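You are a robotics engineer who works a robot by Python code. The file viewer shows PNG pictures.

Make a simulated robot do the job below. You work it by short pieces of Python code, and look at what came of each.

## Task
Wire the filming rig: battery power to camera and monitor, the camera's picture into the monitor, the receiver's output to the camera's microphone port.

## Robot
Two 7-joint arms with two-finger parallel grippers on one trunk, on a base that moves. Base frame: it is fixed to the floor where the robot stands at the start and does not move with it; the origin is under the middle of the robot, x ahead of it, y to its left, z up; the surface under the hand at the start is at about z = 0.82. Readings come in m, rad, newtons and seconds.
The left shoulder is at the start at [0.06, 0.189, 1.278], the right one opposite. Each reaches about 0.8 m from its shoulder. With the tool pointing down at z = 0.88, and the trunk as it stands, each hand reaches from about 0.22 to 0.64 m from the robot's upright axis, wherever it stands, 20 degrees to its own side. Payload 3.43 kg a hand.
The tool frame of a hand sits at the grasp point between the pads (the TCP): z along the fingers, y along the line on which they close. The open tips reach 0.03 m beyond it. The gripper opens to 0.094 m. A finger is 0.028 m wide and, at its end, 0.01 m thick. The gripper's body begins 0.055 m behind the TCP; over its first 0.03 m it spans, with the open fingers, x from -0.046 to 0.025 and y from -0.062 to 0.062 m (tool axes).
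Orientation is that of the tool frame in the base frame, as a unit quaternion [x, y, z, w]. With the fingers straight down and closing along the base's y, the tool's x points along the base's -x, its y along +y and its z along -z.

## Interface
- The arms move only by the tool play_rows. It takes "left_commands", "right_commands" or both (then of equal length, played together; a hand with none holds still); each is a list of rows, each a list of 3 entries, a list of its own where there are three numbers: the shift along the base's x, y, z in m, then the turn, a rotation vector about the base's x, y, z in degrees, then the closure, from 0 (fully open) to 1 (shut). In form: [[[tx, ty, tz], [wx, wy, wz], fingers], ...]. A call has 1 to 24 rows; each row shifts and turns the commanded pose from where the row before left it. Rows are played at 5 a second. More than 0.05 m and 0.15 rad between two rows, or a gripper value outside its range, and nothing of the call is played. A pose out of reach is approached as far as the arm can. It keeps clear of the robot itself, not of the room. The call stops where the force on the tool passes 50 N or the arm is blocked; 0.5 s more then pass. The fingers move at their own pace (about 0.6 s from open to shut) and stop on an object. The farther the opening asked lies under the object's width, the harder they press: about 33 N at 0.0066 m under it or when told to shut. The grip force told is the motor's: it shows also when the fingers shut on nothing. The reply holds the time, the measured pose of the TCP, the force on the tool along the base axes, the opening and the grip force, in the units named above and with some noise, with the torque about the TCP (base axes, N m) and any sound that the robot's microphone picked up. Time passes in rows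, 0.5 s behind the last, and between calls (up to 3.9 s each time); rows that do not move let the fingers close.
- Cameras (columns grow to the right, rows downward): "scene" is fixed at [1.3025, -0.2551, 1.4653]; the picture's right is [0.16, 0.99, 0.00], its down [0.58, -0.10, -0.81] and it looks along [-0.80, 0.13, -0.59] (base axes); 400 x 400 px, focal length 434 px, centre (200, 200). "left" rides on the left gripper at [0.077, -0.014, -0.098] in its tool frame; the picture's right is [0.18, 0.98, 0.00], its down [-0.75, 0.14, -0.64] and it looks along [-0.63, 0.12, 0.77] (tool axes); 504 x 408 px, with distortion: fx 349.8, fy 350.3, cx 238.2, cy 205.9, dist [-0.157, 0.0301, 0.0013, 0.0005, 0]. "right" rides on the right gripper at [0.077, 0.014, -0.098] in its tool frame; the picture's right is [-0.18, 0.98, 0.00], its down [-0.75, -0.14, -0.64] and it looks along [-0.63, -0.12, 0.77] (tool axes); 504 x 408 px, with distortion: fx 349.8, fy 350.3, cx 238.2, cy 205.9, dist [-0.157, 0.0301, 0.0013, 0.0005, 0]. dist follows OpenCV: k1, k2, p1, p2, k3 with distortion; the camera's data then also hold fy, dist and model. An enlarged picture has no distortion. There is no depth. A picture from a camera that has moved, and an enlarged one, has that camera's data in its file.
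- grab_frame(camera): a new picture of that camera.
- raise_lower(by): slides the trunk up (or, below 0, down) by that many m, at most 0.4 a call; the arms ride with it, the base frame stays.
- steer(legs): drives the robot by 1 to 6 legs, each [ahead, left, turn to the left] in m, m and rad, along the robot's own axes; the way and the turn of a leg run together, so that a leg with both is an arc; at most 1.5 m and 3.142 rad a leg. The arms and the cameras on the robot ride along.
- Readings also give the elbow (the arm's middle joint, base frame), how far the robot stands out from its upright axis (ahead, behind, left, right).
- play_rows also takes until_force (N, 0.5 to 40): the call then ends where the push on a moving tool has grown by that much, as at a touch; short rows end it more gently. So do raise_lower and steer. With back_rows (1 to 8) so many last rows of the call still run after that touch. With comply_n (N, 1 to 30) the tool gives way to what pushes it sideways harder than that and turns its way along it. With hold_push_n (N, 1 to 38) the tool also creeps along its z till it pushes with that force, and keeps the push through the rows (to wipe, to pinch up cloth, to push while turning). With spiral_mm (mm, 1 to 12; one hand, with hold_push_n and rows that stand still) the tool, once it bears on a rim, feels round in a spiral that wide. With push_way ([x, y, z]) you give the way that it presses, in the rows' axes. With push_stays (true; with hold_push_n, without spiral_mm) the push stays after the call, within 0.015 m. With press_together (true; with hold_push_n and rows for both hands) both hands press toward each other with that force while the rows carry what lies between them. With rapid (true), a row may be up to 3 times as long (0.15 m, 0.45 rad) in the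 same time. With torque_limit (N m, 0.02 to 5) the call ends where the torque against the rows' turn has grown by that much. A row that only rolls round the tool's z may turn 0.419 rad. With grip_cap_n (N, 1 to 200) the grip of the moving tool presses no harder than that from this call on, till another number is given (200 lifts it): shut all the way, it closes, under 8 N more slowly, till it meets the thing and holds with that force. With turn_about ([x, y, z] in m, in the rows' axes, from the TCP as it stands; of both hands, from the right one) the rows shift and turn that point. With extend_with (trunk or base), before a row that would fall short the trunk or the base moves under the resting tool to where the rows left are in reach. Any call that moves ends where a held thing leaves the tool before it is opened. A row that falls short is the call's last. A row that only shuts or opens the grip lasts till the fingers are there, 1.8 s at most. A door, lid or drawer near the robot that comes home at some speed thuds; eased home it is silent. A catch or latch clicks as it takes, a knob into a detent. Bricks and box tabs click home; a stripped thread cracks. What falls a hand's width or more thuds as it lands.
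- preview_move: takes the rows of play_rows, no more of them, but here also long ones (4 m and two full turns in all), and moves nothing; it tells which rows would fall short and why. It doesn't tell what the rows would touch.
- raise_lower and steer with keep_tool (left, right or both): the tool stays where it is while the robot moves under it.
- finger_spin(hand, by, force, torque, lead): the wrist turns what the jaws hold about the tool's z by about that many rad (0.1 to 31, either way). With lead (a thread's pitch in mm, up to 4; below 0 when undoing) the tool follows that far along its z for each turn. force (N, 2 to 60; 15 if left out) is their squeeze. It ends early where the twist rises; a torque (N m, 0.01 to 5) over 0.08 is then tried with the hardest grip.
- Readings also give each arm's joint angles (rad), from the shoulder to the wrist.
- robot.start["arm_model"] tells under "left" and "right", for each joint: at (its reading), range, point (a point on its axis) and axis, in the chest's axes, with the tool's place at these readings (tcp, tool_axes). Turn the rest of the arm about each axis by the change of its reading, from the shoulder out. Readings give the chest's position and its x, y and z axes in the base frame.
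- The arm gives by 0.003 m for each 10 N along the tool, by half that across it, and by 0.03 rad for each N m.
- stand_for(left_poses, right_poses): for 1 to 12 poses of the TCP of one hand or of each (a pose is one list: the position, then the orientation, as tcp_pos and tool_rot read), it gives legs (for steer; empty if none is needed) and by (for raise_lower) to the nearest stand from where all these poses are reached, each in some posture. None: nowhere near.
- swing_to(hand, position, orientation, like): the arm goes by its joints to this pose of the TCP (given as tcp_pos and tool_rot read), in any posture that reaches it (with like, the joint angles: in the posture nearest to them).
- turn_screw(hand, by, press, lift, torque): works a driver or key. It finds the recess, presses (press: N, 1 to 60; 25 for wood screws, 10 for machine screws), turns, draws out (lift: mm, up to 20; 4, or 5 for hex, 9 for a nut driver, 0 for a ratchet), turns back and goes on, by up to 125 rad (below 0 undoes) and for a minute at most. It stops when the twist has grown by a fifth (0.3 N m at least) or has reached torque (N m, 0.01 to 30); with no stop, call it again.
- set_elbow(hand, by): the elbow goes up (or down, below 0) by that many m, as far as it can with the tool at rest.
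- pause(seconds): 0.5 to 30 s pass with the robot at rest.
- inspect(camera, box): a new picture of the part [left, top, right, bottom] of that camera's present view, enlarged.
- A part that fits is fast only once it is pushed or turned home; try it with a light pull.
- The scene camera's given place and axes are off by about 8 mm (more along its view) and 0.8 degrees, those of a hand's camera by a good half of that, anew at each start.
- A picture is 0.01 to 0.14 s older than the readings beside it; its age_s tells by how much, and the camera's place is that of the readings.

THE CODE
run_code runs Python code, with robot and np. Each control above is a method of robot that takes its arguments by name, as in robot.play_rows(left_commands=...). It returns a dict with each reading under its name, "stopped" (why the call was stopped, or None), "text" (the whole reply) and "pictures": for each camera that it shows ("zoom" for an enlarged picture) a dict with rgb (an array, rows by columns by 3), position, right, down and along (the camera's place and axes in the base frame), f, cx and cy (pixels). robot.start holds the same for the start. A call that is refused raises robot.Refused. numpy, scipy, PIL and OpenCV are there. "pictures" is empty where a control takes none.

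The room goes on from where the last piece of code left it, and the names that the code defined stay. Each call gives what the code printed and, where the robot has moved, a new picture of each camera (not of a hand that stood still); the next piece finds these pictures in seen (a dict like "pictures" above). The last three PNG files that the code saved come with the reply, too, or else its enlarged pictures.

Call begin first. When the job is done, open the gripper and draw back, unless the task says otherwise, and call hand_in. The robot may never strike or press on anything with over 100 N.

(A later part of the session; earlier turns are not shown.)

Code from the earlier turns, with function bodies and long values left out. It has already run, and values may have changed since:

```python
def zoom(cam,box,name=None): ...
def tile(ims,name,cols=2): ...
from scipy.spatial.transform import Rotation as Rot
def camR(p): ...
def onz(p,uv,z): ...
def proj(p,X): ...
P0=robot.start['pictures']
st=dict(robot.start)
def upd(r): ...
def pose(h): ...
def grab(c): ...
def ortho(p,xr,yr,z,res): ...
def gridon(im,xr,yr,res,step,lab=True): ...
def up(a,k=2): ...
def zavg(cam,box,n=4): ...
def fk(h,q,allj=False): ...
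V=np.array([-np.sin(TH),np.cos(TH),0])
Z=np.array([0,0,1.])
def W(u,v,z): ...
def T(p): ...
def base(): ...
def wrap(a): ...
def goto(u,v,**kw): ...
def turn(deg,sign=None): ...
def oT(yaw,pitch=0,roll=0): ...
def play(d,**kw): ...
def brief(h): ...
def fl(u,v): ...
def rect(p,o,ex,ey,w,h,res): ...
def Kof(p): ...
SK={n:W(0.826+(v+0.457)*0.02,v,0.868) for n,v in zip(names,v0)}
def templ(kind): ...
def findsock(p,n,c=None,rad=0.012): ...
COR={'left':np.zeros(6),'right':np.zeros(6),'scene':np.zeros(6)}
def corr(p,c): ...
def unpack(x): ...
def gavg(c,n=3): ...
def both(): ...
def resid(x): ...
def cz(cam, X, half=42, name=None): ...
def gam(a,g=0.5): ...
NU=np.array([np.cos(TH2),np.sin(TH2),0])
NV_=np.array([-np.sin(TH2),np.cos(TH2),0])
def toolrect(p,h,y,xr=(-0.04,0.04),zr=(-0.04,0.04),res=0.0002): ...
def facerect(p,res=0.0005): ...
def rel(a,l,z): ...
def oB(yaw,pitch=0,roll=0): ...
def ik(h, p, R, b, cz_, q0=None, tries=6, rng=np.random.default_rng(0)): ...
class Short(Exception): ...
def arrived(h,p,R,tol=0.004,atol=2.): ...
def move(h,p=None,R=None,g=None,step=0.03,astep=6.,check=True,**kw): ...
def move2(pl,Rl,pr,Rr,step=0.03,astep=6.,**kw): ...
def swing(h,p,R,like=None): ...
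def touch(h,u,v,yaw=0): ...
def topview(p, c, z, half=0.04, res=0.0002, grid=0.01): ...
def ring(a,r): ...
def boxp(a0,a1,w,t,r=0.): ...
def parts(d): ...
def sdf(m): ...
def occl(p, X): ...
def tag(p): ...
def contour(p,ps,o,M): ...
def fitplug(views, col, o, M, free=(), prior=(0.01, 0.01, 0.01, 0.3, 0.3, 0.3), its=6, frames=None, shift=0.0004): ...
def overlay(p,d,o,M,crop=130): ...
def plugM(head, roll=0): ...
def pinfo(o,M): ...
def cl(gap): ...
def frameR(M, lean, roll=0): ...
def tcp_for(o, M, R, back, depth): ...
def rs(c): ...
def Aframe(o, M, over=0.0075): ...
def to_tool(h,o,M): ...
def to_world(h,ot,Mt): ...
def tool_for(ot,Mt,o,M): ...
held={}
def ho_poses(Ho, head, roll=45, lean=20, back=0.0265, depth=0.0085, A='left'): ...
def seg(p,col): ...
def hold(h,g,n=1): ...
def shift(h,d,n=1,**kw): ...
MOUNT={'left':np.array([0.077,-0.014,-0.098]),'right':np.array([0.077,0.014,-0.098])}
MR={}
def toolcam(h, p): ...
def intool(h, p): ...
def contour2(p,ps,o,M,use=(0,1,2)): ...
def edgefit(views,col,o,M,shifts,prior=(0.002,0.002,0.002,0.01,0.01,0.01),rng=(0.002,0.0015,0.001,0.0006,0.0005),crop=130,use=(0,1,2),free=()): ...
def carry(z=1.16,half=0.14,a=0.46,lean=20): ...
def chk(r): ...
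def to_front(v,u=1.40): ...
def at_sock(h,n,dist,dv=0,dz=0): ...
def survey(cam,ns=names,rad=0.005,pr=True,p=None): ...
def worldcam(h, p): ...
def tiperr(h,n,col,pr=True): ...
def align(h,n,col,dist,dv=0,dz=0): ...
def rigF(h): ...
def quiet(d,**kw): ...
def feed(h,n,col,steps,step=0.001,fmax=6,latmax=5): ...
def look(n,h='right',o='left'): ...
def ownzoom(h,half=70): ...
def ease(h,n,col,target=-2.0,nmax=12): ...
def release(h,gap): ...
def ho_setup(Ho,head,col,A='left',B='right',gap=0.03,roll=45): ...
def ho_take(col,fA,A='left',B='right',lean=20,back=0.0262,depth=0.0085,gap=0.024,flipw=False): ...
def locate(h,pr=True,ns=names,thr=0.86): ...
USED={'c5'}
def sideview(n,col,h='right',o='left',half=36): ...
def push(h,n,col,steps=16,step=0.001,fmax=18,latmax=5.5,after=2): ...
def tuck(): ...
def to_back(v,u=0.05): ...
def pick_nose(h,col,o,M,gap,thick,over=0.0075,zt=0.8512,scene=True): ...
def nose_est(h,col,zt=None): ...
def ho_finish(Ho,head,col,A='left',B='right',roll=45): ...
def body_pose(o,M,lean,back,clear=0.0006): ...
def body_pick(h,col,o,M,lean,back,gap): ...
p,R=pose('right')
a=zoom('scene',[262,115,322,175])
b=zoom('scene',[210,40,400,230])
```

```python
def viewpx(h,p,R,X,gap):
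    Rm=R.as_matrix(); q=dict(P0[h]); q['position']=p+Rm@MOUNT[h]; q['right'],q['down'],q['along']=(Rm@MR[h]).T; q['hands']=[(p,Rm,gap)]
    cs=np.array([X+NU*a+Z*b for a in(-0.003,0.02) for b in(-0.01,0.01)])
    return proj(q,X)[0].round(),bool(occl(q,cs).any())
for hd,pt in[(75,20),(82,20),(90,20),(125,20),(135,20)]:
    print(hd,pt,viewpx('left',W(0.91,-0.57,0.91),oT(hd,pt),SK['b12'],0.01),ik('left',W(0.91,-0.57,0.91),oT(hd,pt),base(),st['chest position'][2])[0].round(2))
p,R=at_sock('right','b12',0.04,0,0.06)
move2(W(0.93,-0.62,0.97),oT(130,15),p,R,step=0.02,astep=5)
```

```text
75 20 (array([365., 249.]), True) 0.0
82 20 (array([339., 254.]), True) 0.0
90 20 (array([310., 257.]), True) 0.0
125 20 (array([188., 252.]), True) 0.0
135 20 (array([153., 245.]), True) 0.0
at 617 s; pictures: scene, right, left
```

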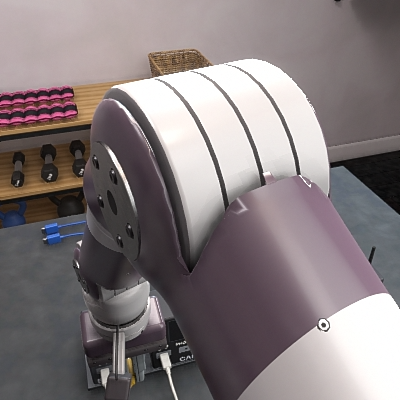

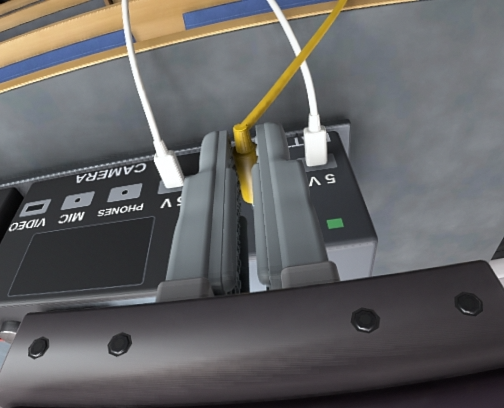

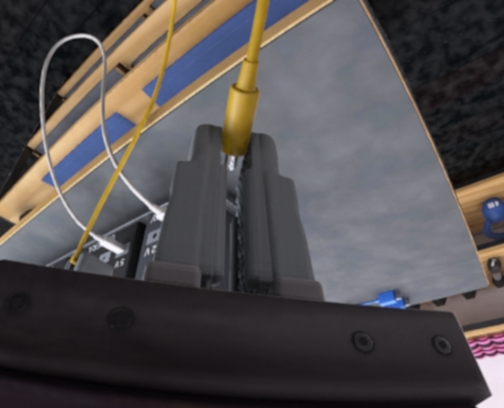

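```python
for hd,pt in[(85,38),(92,38),(130,38),(138,38)]:
    print(hd,pt,viewpx('left',W(0.90,-0.57,0.93),oT(hd,pt),SK['b12'],0.01),ik('left',W(0.90,-0.57,0.93),oT(hd,pt),base(),st['chest position'][2])[0].round(2))
p,R=at_sock('right','b12',0.026)
move('right',p,R,step=0.008,until_force=3)
move('left',W(0.90,-0.57,0.93),oT(135,38),step=0.015,astep=4)
align('right','b12','yellow',0.008); align('right','b12','yellow',0.005); tiperr('right','b12','yellow')
sideview('b12','yellow');
```

```text
85 38 (array([324., 174.]), True) 0.0
92 38 (array([300., 174.]), True) 0.0
130 38 (array([175., 158.]), True) 0.0
138 38 (array([148., 152.]), False) 0.0
right seen ['cph', 'cmic'] offset mm [ 0.1 -0.1  1.3] res px [ 0.1 -0.1 -0.1  0.1]
tip from socket (out,side,up) mm [17.2 -1.7  1.7] turn needed deg [ 0.1  0.3 -0. ]
right seen ['cph', 'cmic'] offset mm [-0.1  0.2  1.1] res px [ 0.1  0.  -0.1  0. ]
tip from socket (out,side,up) mm [ 8.8  0.4 -0.2] turn needed deg [ 0.   0.3 -0.1]
right seen ['cph', 'cmic'] offset mm [-0.2  0.2  2. ] res px [ 0.1  0.  -0.1 -0. ]
tip from socket (out,side,up) mm [ 5.7 -1.3  0.4] turn needed deg [-0.1 -0.1 -0.2]
side socket score 0.23
edge pts [52] d mm [ 1.1  0.2 -0.7] rot deg [ 0. -0.  0.] shifts [[-0.0, -0.0, -0.0]]
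side view: tip (out,side,up) mm [ 4.7 -1.5 -0.3]
at 623 s; pictures: scene, right, left, a.png
```

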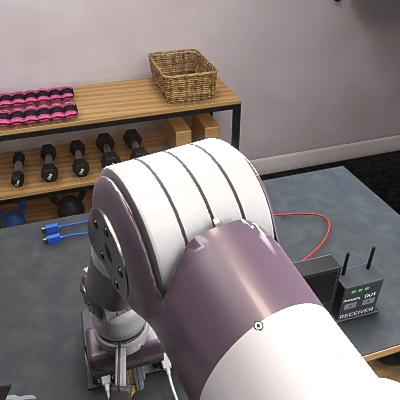

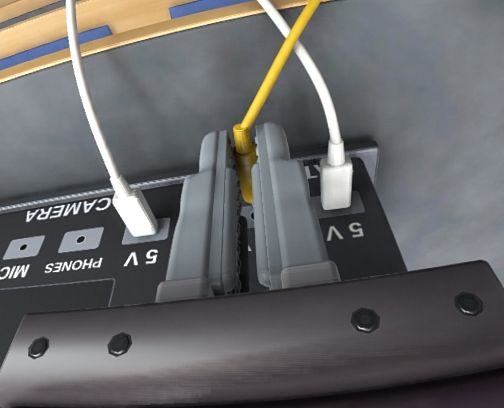

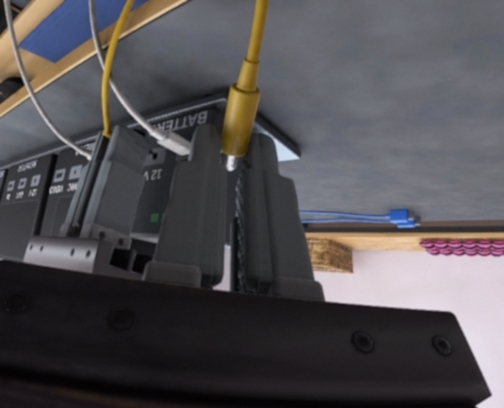

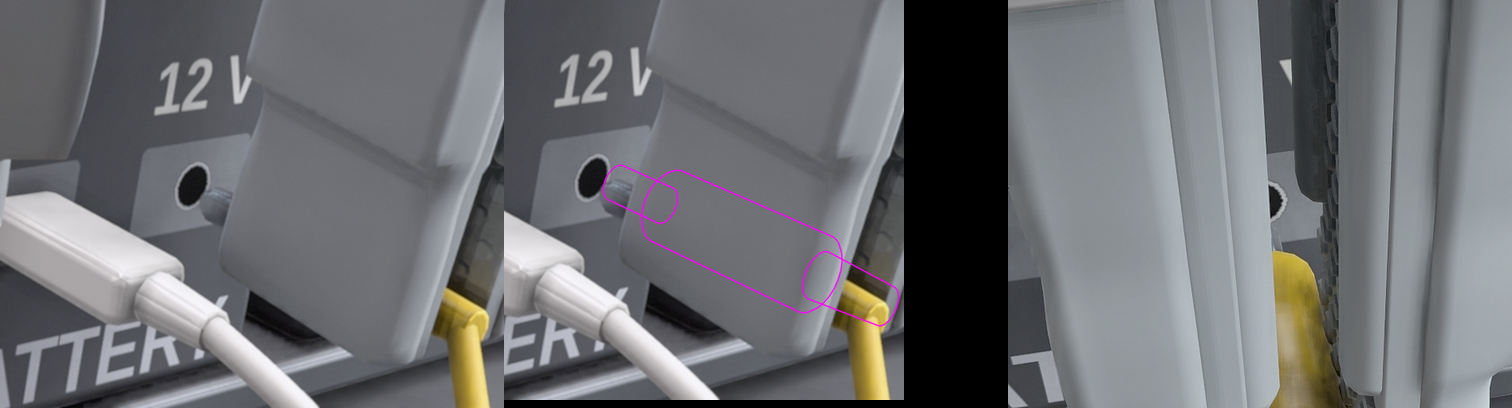

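```python
shift('right',NV_*0.0011+Z*0.0006-NU*0.003)
tiperr('right','b12','yellow'); sideview('b12','yellow');
```

```text
right seen ['cph', 'cmic'] offset mm [-0.6 -1.3  0.9] res px [ 0.1  0.  -0.1  0. ]
tip from socket (out,side,up) mm [ 2.8 -0.3  0.1] turn needed deg [-0.1 -0.1 -0.1]
side socket score 0
edge pts [50] d mm [ 0.6 -0.1 -0.5] rot deg [-0.  0. -0.] shifts [[-0.0, 0.0, -0.0]]
side view: tip (out,side,up) mm [ 2.1 -0.2 -0.4]
at 623 s; pictures: scene, a.png
```

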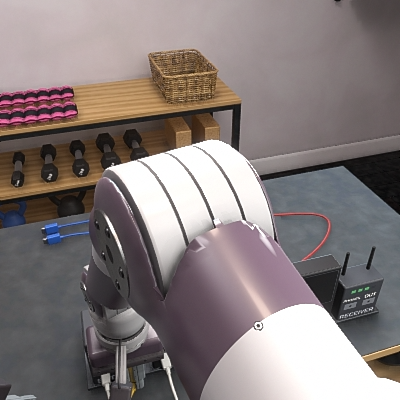

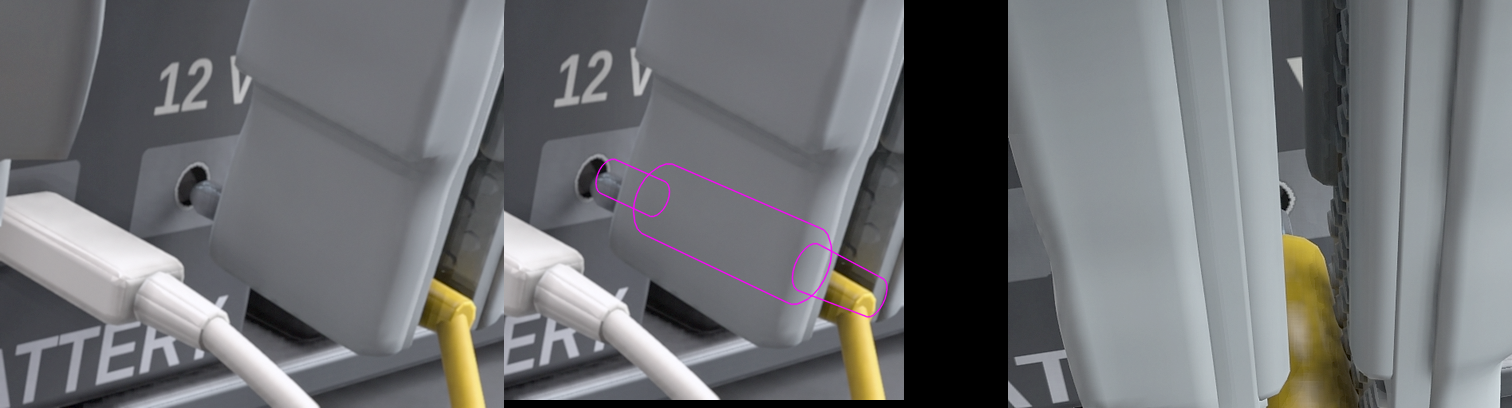

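```python
shift('right',Z*0.0006)
push('right','b12','yellow',steps=22); zl=look('b12')
```

```text
0 tip mm [ 1.2 -0.2  0.7] F [ 0.9 -0.8 -0.7]
1 tip mm [ 1.  -0.2  0.7] F [ 1.7 -2.4 -0.2]
2 tip mm [ 0.1 -0.2  0.8] F [ 3.  -1.2  0.2]
3 tip mm [-0.7 -0.3  0.9] F [ 2.5 -2.7 -1.1]
4 tip mm [-0.7 -0.3  1. ] F [ 3.5 -3.2 -1.9]
5 tip mm [-1.6 -0.4  1. ] F [ 5.8 -1.8  0.9]
6 tip mm [-2.1 -0.4  0.9] F [ 7.4 -1.6  0.1]
7 tip mm [-2.5 -0.4  1.1] F [ 9.5 -0.1  0.7]
8 tip mm [-2.8 -0.8  1.3] F [10.8 -1.   1.2]
9 tip mm [-3.1 -0.8  1.3] F [11.6 -1.   1.3]
TXT ['heard: snap']
10 tip mm [-8.   1.  -0.7] F [ 8.8 -1.2  1.2]
11 tip mm [-8.   1.  -0.7] F [ 7.8 -1.7  0.4]
12 tip mm [-7.7 -0.6  0.9] F [10.  -0.8  1.6]
at 636 s; pictures: scene, right, a.png
```

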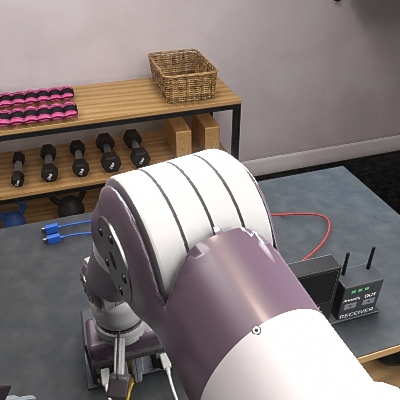

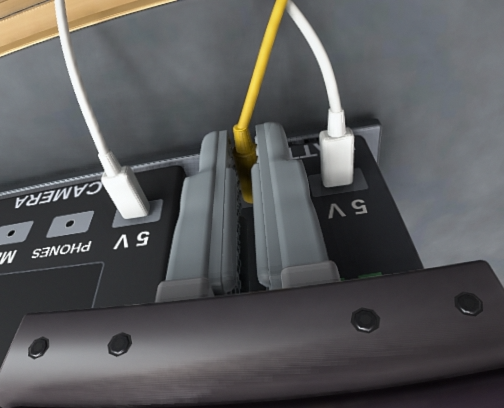

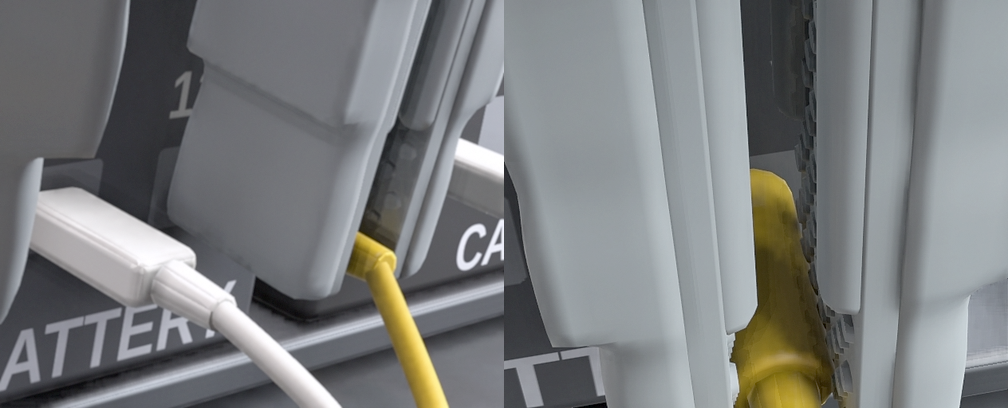

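```python
ease('right','b12','yellow'); USED.add('b12')
release('right',0.019)
p,R=pose('right'); move('right',p+NU*0.04+Z*0.04,R,step=0.015)
move('right',W(0.95,-0.28,0.98),oT(190,20),g=cl(0.03),step=0.02)
survey('scene'); survey('right')
z2=cz('left',SK['b12']+NU*0.01,50); z3=cz('scene',SK['b12'],40)
tile([gam(z2,0.7)[::-1,::-1],z3],'a.png',2)
```

```text
ease tip [-7.6 -0.6  1.1] F [ 3.6 -0.1 -0.1]
ease tip [-7.6 -0.6  1.2] F [-2.  -0.4 -1. ]
ease tip [-7.5 -0.6  1.2] F [-4.5  0.  -1.2]
right uvz [ 0.851  -0.4271  0.891 ] z [-0.116 -0.002 -0.993] x [ 0.993 -0.023 -0.116] F [0.3 0.9 0.6] gap 0.0186 gf 0.0 q [-0.23  1.04  0.02  1.48 -0.05  0.49  0.28]
scene {'cph': [0.0, 0.0], 'rout': [-0.2, 0.0]}
right {'cmic': [1.0, -1.1], 'm12': [1.1, -0.7], 'mout': [1.0, -0.6], 'min': [1.1, -0.4]}
at 646 s; pictures: scene, right, a.png
```

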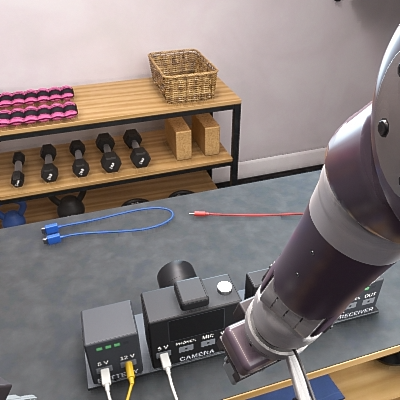

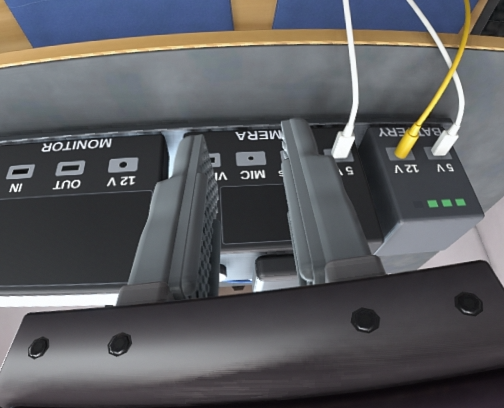

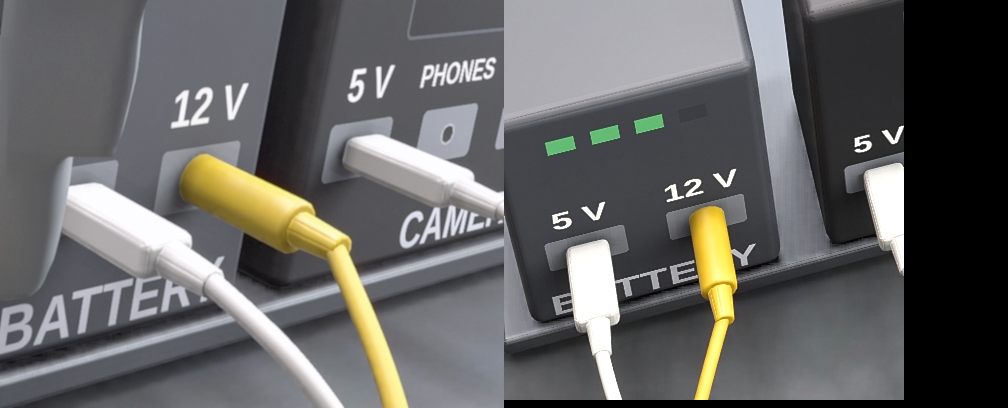

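```python
move2(W(0.96,-0.60,1.12),oT(180,10),W(0.97,-0.30,1.08),oT(180,15),step=0.02,astep=5)
chk(goto(1.41,-0.31))
a=cz('scene',SK['c5']+NU*0.05,90)
f,HM=ho_setup(W(0.925,-0.31,1.0),184,'yellow')
```

```text
base uv [ 1.4122 -0.3121] hd 178.7 stopped None
left 0.0 [-0.04  0.53  0.48  1.5   1.12  0.89 -0.72]
right 0.0 [-0.11  0.13  0.97  1.53  1.54  0.72 -1.18]
edge pts [160, 111] d mm [-0.1  0.5 -0.4] rot deg [0.  0.  1.4] shifts [[0.0, 0.0, 0.0], [-1.3, -0.8, -1.4]]
[0.0074 0.0004 0.0252]
at 658 s; pictures: scene, right, left, a.png
```

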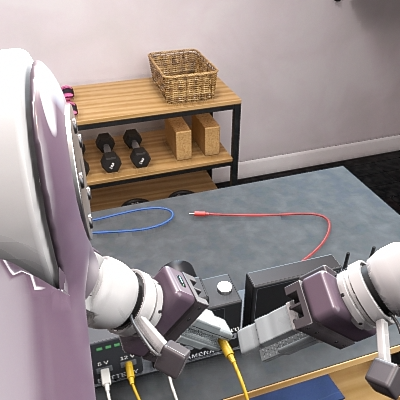

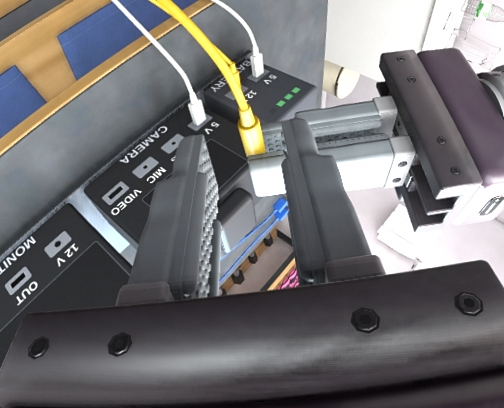

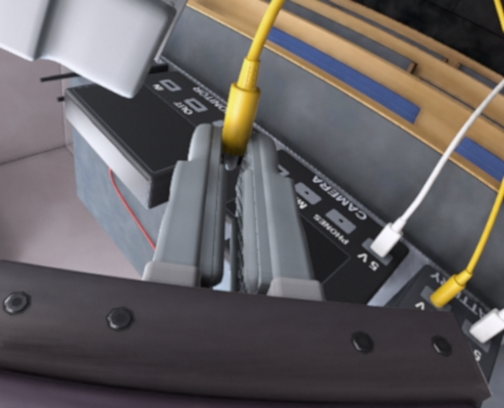

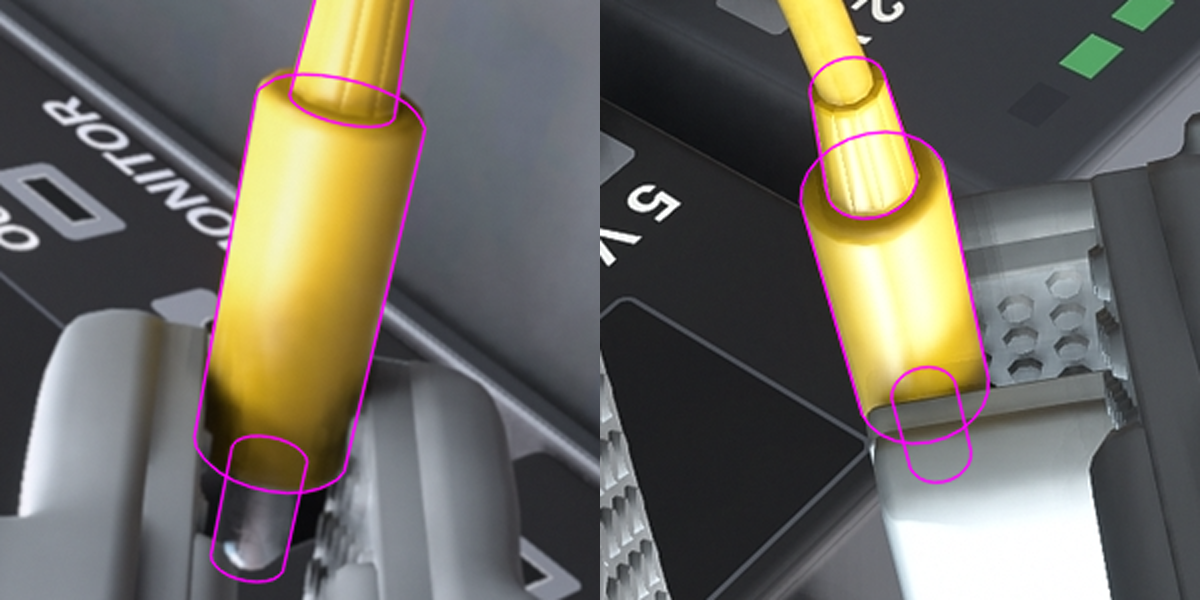

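```python
g=ho_take('yellow',f,back=0.0255,depth=0.008)
```

```text
edge pts [99] d mm [ 0.2 -0.8  0.1] rot deg [ 0.  0. -0.] shifts [[-0.0, -0.0, -0.0]]
edge pts [111] d mm [ 0.2  0.1 -0.4] rot deg [-0. -0. -0.] shifts [[-0.0, 0.0, 0.0]]
edge pts [118] d mm [ 0.3  0.3 -1.1] rot deg [-0. -0. -0.] shifts [[0.0, 0.0, 0.0]]
in B [-0.0234 -0.0003  0.0308] goal [-0.024   0.      0.0307]
right uvz [ 0.9571 -0.294   1.0147] z [-0.293 -0.698 -0.654] x [ 0.953 -0.156 -0.26 ] F [-0.   0.4  0.2] gap 0.0094 gf 33.0 q [-0.11  0.48  0.34  1.98  1.74  0.74 -1.47]
left uvz [ 0.9198 -0.3288  1.0184] z [-0.053  0.704 -0.708] x [ 0.997  0.074 -0.001] F [ 0.6 -0.8 -0.4] gap 0.0096 gf 33.2 q [-0.04  0.82 -0.12  1.9   1.18  0.86 -0.82]
edge pts [50] d mm [-0.3 -1.  -0.6] rot deg [-0.  -0.   0.1] shifts [[0.0, -0.0, 0.0]]
[-0.0235 -0.001   0.0312]
at 665 s; pictures: scene, right, left, a.png
```

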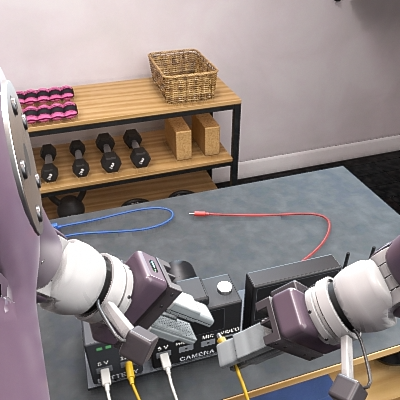

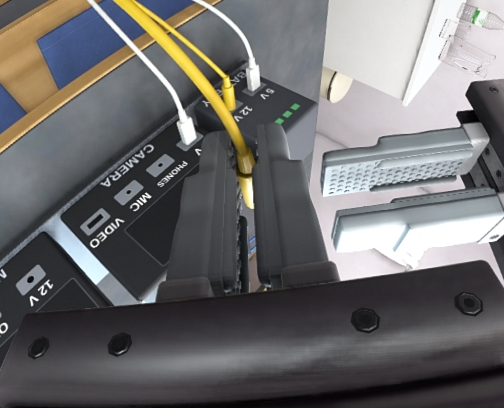

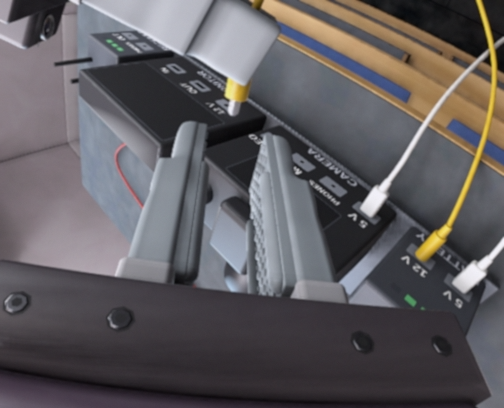

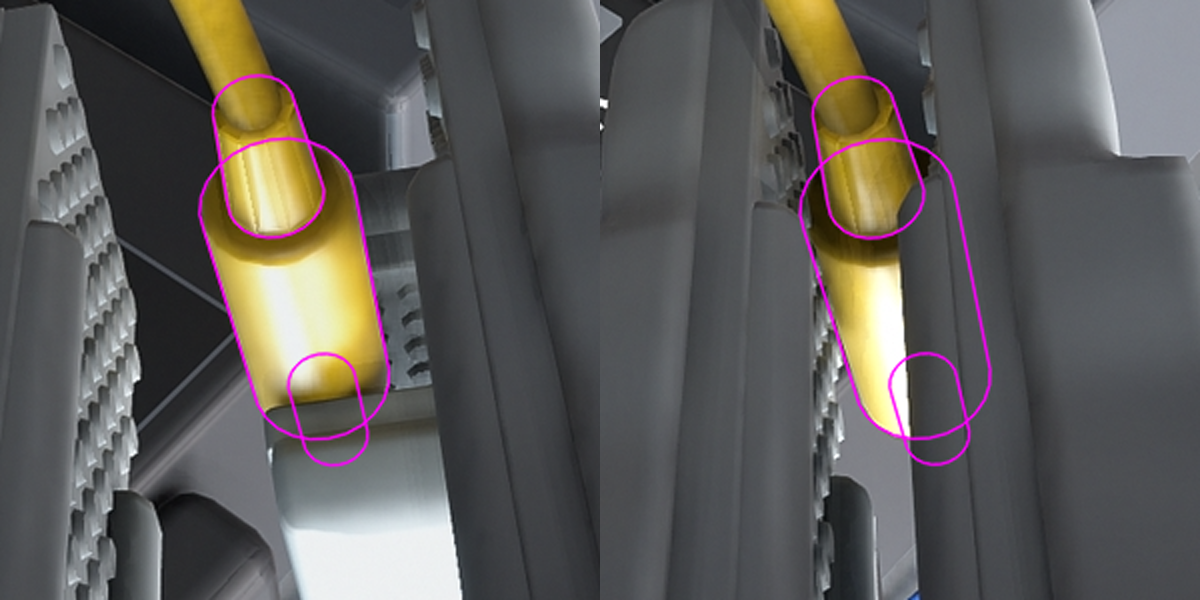

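```python
held['right']=(g[0],held['right'][1])
move('left',W(0.94,-0.43,1.02),oT(150,20),g=0,step=0.02,astep=5)
p,R=at_sock('right','m12',0.07,0,0.07); move('right',p,R,step=0.02,astep=5)
p,R=at_sock('right','m12',0.035); move('right',p,R,step=0.012)
move('left',W(0.885,-0.325,0.925),oT(112,30),step=0.015,astep=5)
align('right','m12','yellow',0.012); align('right','m12','yellow',0.007); tiperr('right','m12','yellow')
sideview('m12','yellow');
```

```text
left uvz [ 0.8903 -0.3324  0.9293] z [-0.199  0.458 -0.867] x [ 0.338 -0.798 -0.499] F [ 21.1 -15.7  12.7] gap 0.0917 gf 0.0 q [-0.16  0.8   0.24  1.62  1.21  0.46 -2.1 ]
Traceback (most recent call last):
  File "code95", line 6, in <module>
    move('left',W(0.885,-0.325,0.925),oT(112,30),step=0.015,astep=5)
    ~~~~^^^^^^^^^^^^^^^^^^^^^^^^^^^^^^^^^^^^^^^^^^^^^^^^^^^^^^^^^^^^
  File "code21", line 10, in move
    if check and 'until_force' not in kw: arrived(h,p,R)
                                          ~~~~~~~^^^^^^^
  File "code21", line 7, in arrived
    brief(h); raise Short('%s short by %.4f m %.1f deg'%(h,e,a))
              ^^^^^^^^^^^^^^^^^^^^^^^^^^^^^^^^^^^^^^^^^^^^^^^^^^
Short: left short by 0.0100 m 1.1 deg
at 675 s; pictures: scene, right, left
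```

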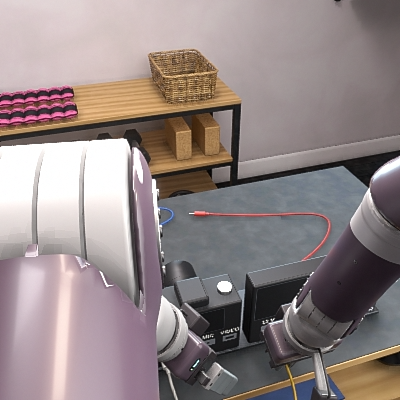

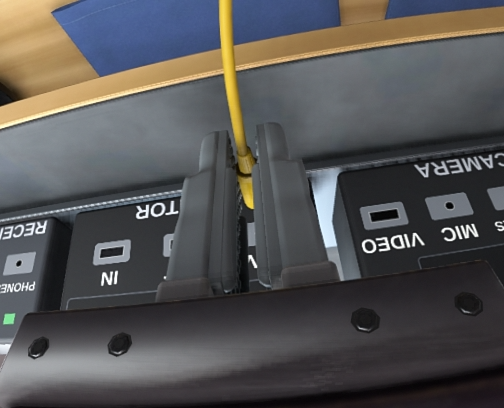

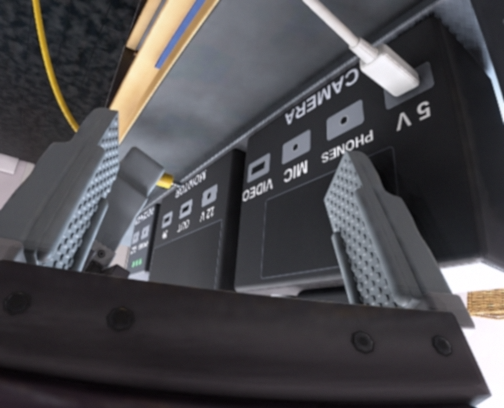

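```python
quiet({'left':[[list(map(float,NU*0.012-NV_*0.004+Z*0.003)),[0,0,0],0.0]]*4}); brief('left')
survey('scene',rad=0.01); survey('right',rad=0.008); survey('left',rad=0.008)
print(locate('right')[2])
```

```text
left uvz [ 0.9314 -0.3423  0.9377] z [-0.186  0.464 -0.866] x [ 0.321 -0.805 -0.5  ] F [-0.4  0.3 -0.2] gap 0.0937 gf 0.1 q [-0.14  0.63  0.38  1.75  1.38  0.45 -2.33]
scene {'cvid': [0.0, 0.2]}
right {'cmic': [-1.0, 1.0], 'cvid': [-0.8, 1.0], 'min': [-0.8, 0.7], 'rph': [-0.9, 0.5]}
left {'cvid': [2.4, -1.7], 'm12': [3.2, -1.4]}
right seen ['cmic', 'cvid', 'min', 'rph'] offset mm [-0.3  0.1  0.9] res px [-0.2 -0.2  0.1 -0.3  0.1  0.3 -0.1  0.5]
[-0.0003  0.0001  0.0009]
at 677 s; pictures: scene, right, left
```

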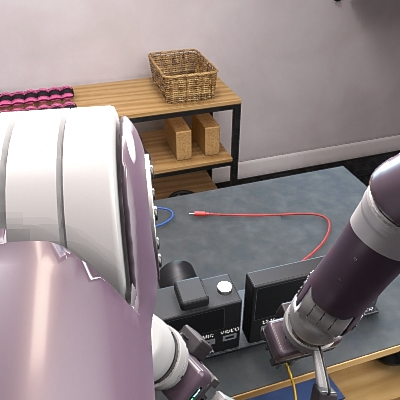

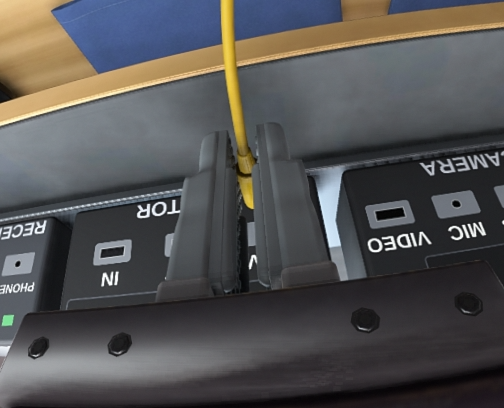

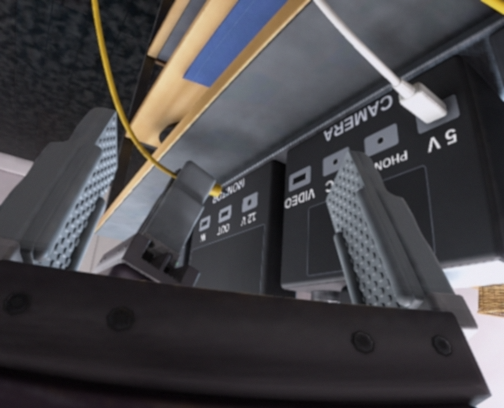

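```python
def hand_pts(gap):
    def bx(lo,hi,n):
        g=np.meshgrid(*[np.linspace(a,b,k) for a,b,k in zip(lo,hi,n)]); return np.stack([a.ravel() for a in g],1)
    g=gap/2; out=[bx((-0.025,-0.062,-0.11),(0.025,0.062,-0.055),(3,9,3)),bx((-0.046,-0.02,-0.11),(-0.025,0.02,-0.055),(2,3,3)),bx((0.06,-0.03,-0.125),(0.10,0.03,-0.085),(2,3,2)),bx((-0.04,-0.04,-0.24),(0.04,0.04,-0.12),(3,3,4))]
    for s in(-1,1):
        out+=[bx((-0.014,s*g,0.008),(0.014,s*(g+0.01),0.03),(2,2,2)),bx((-0.014,s*g,-0.055),(0.014,s*(g+0.018),0.008),(2,2,4))]
    return np.concatenate(out)
o_=SK['b5']*np.array([1,1,0])
# boxes in rig axes from the battery's 5 V socket: (out0,out1,side0,side1,top)
RIGB=[(-0.085,0,-0.02,0.06,0.933),(-0.08,0,0.073,0.223,0.949),(-0.075,-0.004,0.125,0.215,0.968),(-0.15,-0.07,0.11,0.19,0.93),(-0.05,0,0.24,0.396,0.973),(-0.065,0,0.41,0.487,0.917),(-0.06,-0.02,0.41,0.48,0.98),(-0.125,0.012,-0.032,0.5,0.836)]
def clearance(p,R,gap):
    X=p+hand_pts(gap)@R.as_matrix().T; Y=np.c_[(X-o_)@NU,(X-o_)@NV_,X[:,2]]; best=1.
    for a0,a1,b0,b1,top in RIGB:
        d=np.maximum(np.array([a0,b0,0.82])-Y,Y-np.array([a1,b1,top]))
        dd=np.where(d.max(1)>0,np.linalg.norm(np.maximum(d,0),axis=1),d.max(1)); best=min(best,dd.min())
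    return best
def guard(h,p,R,g=None,need=0.004):
    p0,Ra=pose(h); p=p0 if p is None else np.array(p); R=Ra if R is None else R
    gaps={st[h+'_finger_gap'],st[h+'_finger_gap'] if g is None or g>=1 else 0.0942*(1-g)}; w=(R*Ra.inv()).as_rotvec()
    c0=clearance(p0,Ra,max(gaps))
    c=min(clearance(p0+(p-p0)*s,Rot.from_rotvec(w*s)*Ra,gp) for s in np.linspace(0.08,1,12) for gp in gaps)
    if c<min(need,c0-0.001): raise Short('%s would come within %.4f of the rig'%(h,c))
_move,_move2=move,move2
def move(h,p=None,R=None,g=None,**kw):
    guard(h,p,R,g); return _move(h,p,R,g,**kw)
def move2(pl,Rl,pr,Rr,**kw):
    guard('left',pl,Rl); guard('right',pr,Rr); return _move2(pl,Rl,pr,Rr,**kw)
print('that pose',clearance(W(0.885,-0.325,0.925),oT(112,30),0.094),'now',clearance(*pose('left'),0.094),'seated',clearance(*at_sock('right','m12',0.0),0.01))
align('right','m12','yellow',0.012); align('right','m12','yellow',0.007); tiperr('right','m12','yellow')
sideview('m12','yellow');
```

```text
that pose -0.010249463221112093 now 0.036381348342185 seated 0.00856006127428549
right seen ['cmic', 'cvid', 'min', 'rph'] offset mm [-0.3  0.1  0.9] res px [-0.2 -0.2  0.1 -0.3  0.1  0.3 -0.1  0.5]
tip from socket (out,side,up) mm [23.7  0.6 -1.5] turn needed deg [0.1 0.1 0.2]
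right seen ['cmic', 'cvid', 'min'] offset mm [ 0.9 -0.6  0.4] res px [-0.1  0.2  0.3  0.  -0.1 -0.2]
tip from socket (out,side,up) mm [13.4  0.1 -0.1] turn needed deg [ 0.2 -0.1 -0.4]
right seen ['cmic', 'cvid', 'min'] offset mm [-0.1 -0.7 -0.6] res px [-0.1  0.1  0.2  0.  -0.  -0.2]
tip from socket (out,side,up) mm [ 6.  -0.8  0.5] turn needed deg [-0.3 -0.3  0.1]
side socket score 0.9
edge pts [49] d mm [-0.3 -0.  -0.4] rot deg [ 0.  0. -0.] shifts [[0.0, 0.0, -0.0]]
side view: tip (out,side,up) mm [ 6.4 -0.8  0.1]
at 679 s; pictures: scene, right, a.png
```

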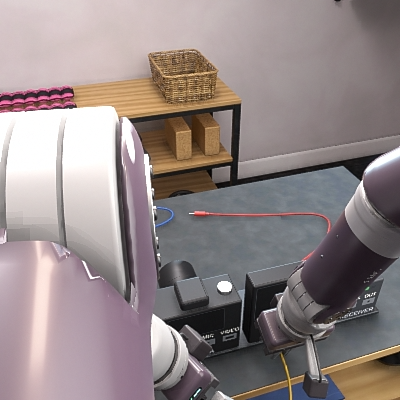

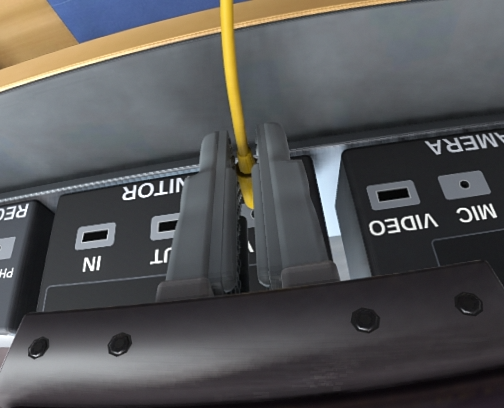

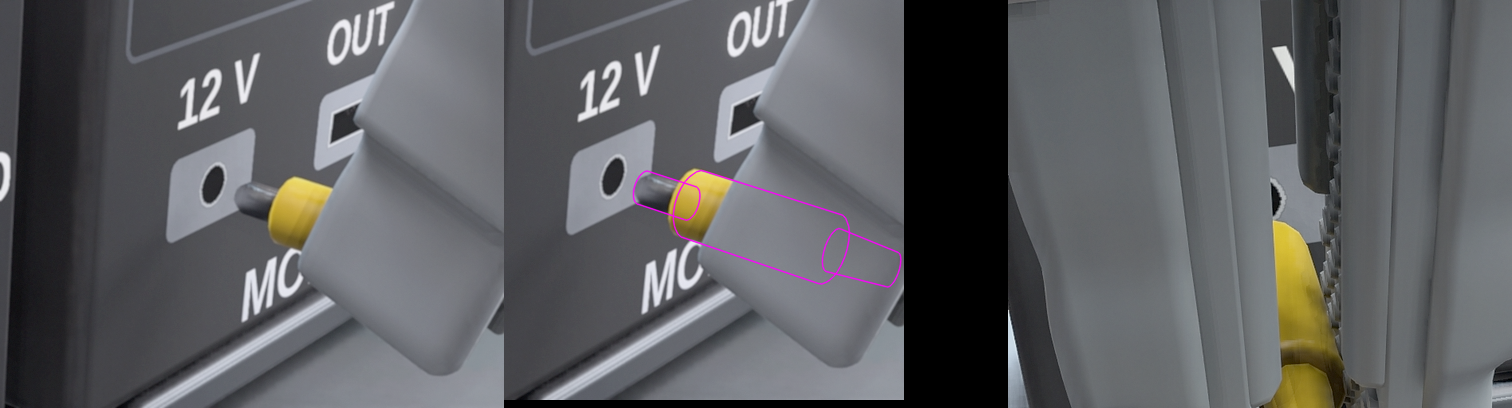

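```python
def final(h,n,col,dist=0.002,dz=0.0,tries=3):
    for i in range(tries):
        e,w,_=tiperr(h,n,col,False); print('tip',(e*1000).round(1))
        d=NU*(dist-e[0])-NV_*e[1]+Z*(dz-e[2])
        if abs(e[1])<0.0004 and abs(e[2]-dz)<0.0004 and abs(e[0]-dist)<0.0012: return e
        shift(h,d,until_force=4)
    e,w,_=tiperr(h,n,col,False); print('tip',(e*1000).round(1)); return e
final('right','m12','yellow',0.002,0.0004)
push('right','m12','yellow',steps=22); zl=look('m12')
```

```text
tip [ 6.  -0.8  0.5]
tip [ 2.3 -0.1  0. ]
0 tip mm [1.1 0.5 0. ] F [-0.4  0.2  0.2]
1 tip mm [0.5 0.1 0.3] F [ 0.2  0.3 -0.1]
2 tip mm [-0.2  0.1  0.2] F [1.2 1.1 0.9]
3 tip mm [-0.2  0.1  0.2] F [ 0.5 -0.8  0.1]
4 tip mm [-1.   0.2  0.1] F [ 2.4 -2.3  0. ]
5 tip mm [-2.   0.2  0.2] F [ 4.  -0.9  1.7]
6 tip mm [-2.2  0.2  0.2] F [ 3.9 -2.   0.6]
7 tip mm [-3.2  0.1  0.2] F [ 5.9 -1.9  2.8]
8 tip mm [-3.4  0.1  0.2] F [ 7.  -0.7  1.9]
9 tip mm [-3.9  0.1  0.2] F [ 8.  -0.9  1.7]
10 tip mm [-3.9  0.1  0.2] F [ 7.8 -0.8  1.8]
11 tip mm [-4.8  0.1  0.1] F [11.5  0.3  3.9]
12 tip mm [-5.1  0.1  0.1] F [11.2  0.7  2.9]
13 tip mm [-5.1  0.2  0.2] F [10.2 -1.4  0.6]
14 tip mm [-5.2  0.1  0.2] F [12.3 -0.9  1.1]
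TXT ['heard: snap']
15 tip mm [-7.9  0.1  0.1] F [ 8.5 -0.5  0.8]
16 tip mm [-8.6  0.1  0.2] F [8.6 0.2 0.5]
17 tip mm [-9.   0.1  0.1] F [12.  -0.6  0.4]
at 697 s; pictures: scene, right, a.png
```

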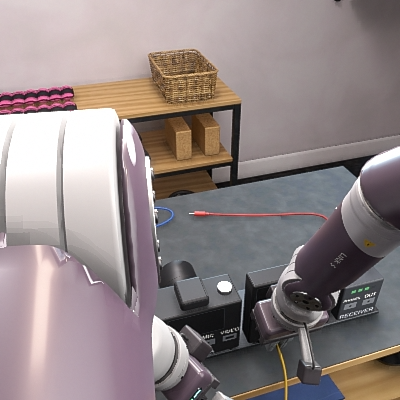

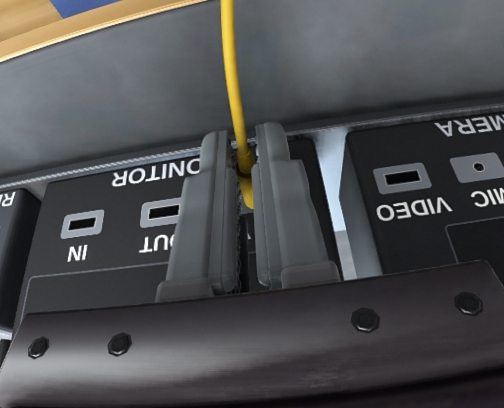

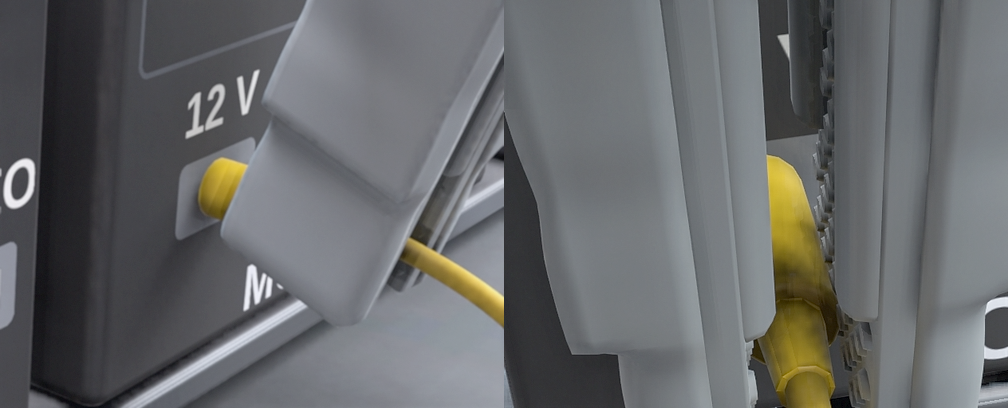

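```python
ease('right','m12','yellow',target=-1.5); USED.add('m12')
release('right',0.02)
p,R=pose('right'); move('right',p+NU*0.04+Z*0.03,R,step=0.015)
tuck()
b=T([*base()[:2],0])
chk(goto(1.5,b[1])); chk(goto(1.5,0.9))
survey('scene'); a=zoom('scene',[80,290,230,400]); b=zoom('scene',[200,270,350,400]); tile([a,b],'a.png',2)
chk(turn(0,1)); chk(goto(0.0,0.9)); chk(goto(0.0,-0.3)); chk(turn(0))
```

```text
ease tip [-9.   0.1  0.2] F [ 6.3 -0.1 -0.2]
ease tip [-9.   0.1  0.2] F [0.4 0.2 0. ]
ease tip [-9.   0.1  0.2] F [-1.1  0.9 -0.4]
ease tip [-9.   0.1  0.2] F [-3.6  1.1 -2. ]
right uvz [ 0.8642 -0.1927  0.8875] z [-0.329  0.018 -0.944] x [ 0.944 -0.022 -0.329] F [0.8 1.  0. ] gap 0.0196 gf 0.1 q [-0.2   1.1  -0.22  1.84  2.4  -0.11 -2.21]
right uvz [ 1.0378 -0.113   1.1617] z [-0.002 -0.002 -1.   ] x [ 1.    -0.025 -0.002] F [-0.4  0.1 -0.2] gap 0.0196 gf 0.1 q [ 0.    0.54 -0.48  2.44  0.    0.64  0.  ]
left uvz [ 1.0275 -0.4922  1.1614] z [-0.    -0.004 -1.   ] x [ 1.    -0.023 -0.   ] F [-1.5  0.5  0. ] gap 0.0937 gf 0.0 q [ 0.    0.19  0.21  2.08 -0.    0.65  0.  ]
base uv [ 1.4998 -0.3106] hd 178.6 stopped None
base uv [1.5112 0.891 ] hd 178.0 stopped None
scene {'cph': [0.0, 0.1], 'cmic': [-0.1, 0.1], 'cvid': [0.0, 0.2], 'mout': [-0.2, 0.3], 'min': [-0.1, 0.3], 'rph': [-0.0, 0.1], 'rout': [-0.2, 0.1]}
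base uv [1.5043 0.897 ] hd 0.5 stopped None
base uv [-0.0027  0.8929] hd 0.1 stopped None
base uv [-0.0058 -0.3171] hd -0.5 stopped None
base uv [-0.0058 -0.3169] hd -0.1 stopped None
at 746 s; pictures: scene, right, left, a.png
```

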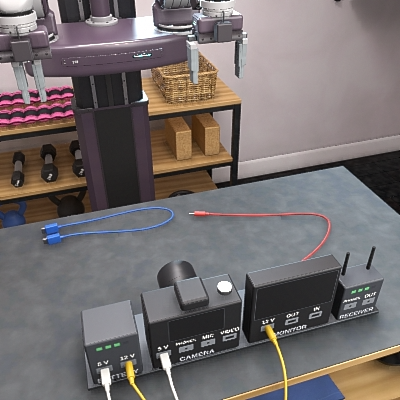

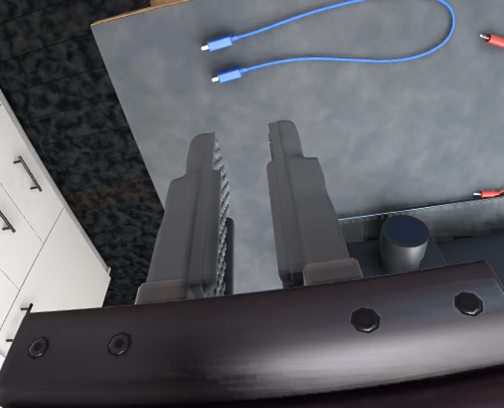

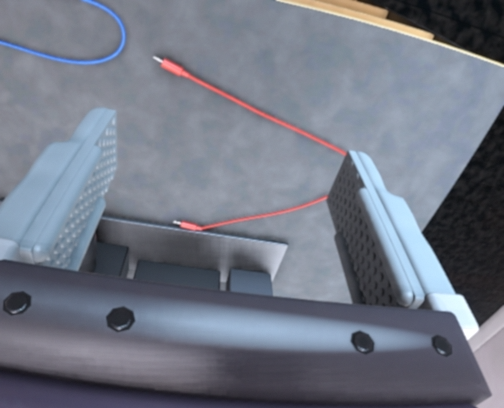

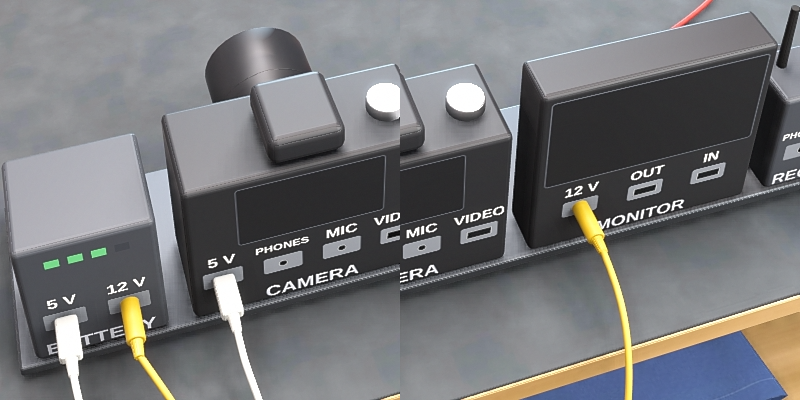

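```python
chk(goto(0.03,-0.42))
upd(robot.raise_lower(by=float(1.19-st['chest position'][2])))
Sc=corr(grab('scene'),COR['scene'])
b1=onz(Sc,(51,229),0.8305); b2=onz(Sc,(53,239),0.8305); print(T(b1),T(b2)); bc=(b1+b2)/2
move2(W(0.44,-0.40,0.97),oT(-80,-5),W(0.38,-0.66,1.0),oT(25,-5))
hold('right',0,2)
vs=[tag(cz('left',bc,70)),tag(cz('right',bc,60)),tag(cz('scene',bc,34))]
bn=fitplug(vs,'blue',b1-V*0.015,plugM(-88,90),free=('L','W','T'),shift=0.001,prior=(0.01,0.001,0.01,0.01,0.3,0.01)); pinfo(*bn[:2])
bf=fitplug(vs,'blue',b2-V*0.015,plugM(-84,90),free=('L','W','T'),shift=0.001,prior=(0.01,0.001,0.01,0.01,0.3,0.01)); pinfo(*bf[:2])
tile(bn[3]+bf[3],'a.png',3)
for u_,v_,head in[(0.52,-0.55,-15),(0.52,-0.55,-5),(0.50,-0.55,-25),(0.52,-0.50,0)]:
    HM,pA,RA,pB,RB=ho_poses(W(u_,v_,0.96),head)
    print(u_,v_,head,[ (round(e,2),q.round(2)) for e,q in(ik('left',pA,RA,base(),1.19),ik('right',pB,RB,base(),1.19))])
```

```text
base uv [ 0.0294 -0.4133] hd -0.1 stopped None
[ 0.3944 -0.5361  0.8305] [ 0.4332 -0.5329  0.8305]
TXT ['left_mean force: [0.26, 0.02, -0.19]', 'right_mean force: [0.16, 0.34, -0.07]']
fit: pts [80, 0, 74] rms mm 0.20 shifts mm [[0.3, -0.2, -0.1], [-0.0, 0.0, -0.0], [-0.3, 0.2, 0.4]] {'L': 0.0247, 'W': 0.0236, 'T': 0.0105}
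front [ 0.3962 -0.546   0.8308] head -84.7 pitch 0.2 roll 89.6
fit: pts [77, 9, 76] rms mm 0.15 shifts mm [[0.9, 0.1, -0.2], [-0.5, 0.6, 0.1], [-0.4, -0.7, 0.8]] {'L': 0.0271, 'W': 0.0192, 'T': 0.011}
front [ 0.4351 -0.5442  0.8313] head -85.7 pitch -0.1 roll 90.2
0.52 -0.55 -15 [(np.float64(0.0), array([-0.34,  1.07,  0.1 ,  1.22, -2.13, -0.98,  2.53])), (np.float64(0.0), array([ 0.22, -0.13,  1.59,  1.19,  1.58,  0.71, -1.21]))]
0.52 -0.55 -5 [(np.float64(0.0), array([-0.35,  0.82,  0.49,  1.12,  1.13,  0.86, -0.59])), (np.float64(0.0), array([ 0.27,  0.11,  1.3 ,  1.28,  1.44,  0.81, -1.29]))]
0.5 -0.55 -25 [(np.float64(0.0), array([-0.35,  1.09,  0.11,  1.15, -2.23, -1.1 ,  2.49])), (np.float64(0.0), array([ 0.16, -0.26,  1.6 ,  1.41,  1.95,  0.63, -1.4 ]))]
0.52 -0.5 0 [(np.float64(0.0), array([-0.25,  0.69,  0.63,  1.19,  1.18,  0.83, -0.68])), (np.float64(0.0), array([ 0.15,  0.14,  1.27,  1.29,  1.47,  0.79, -1.29]))]
at 755 s; pictures: scene, right, left, a.png
```

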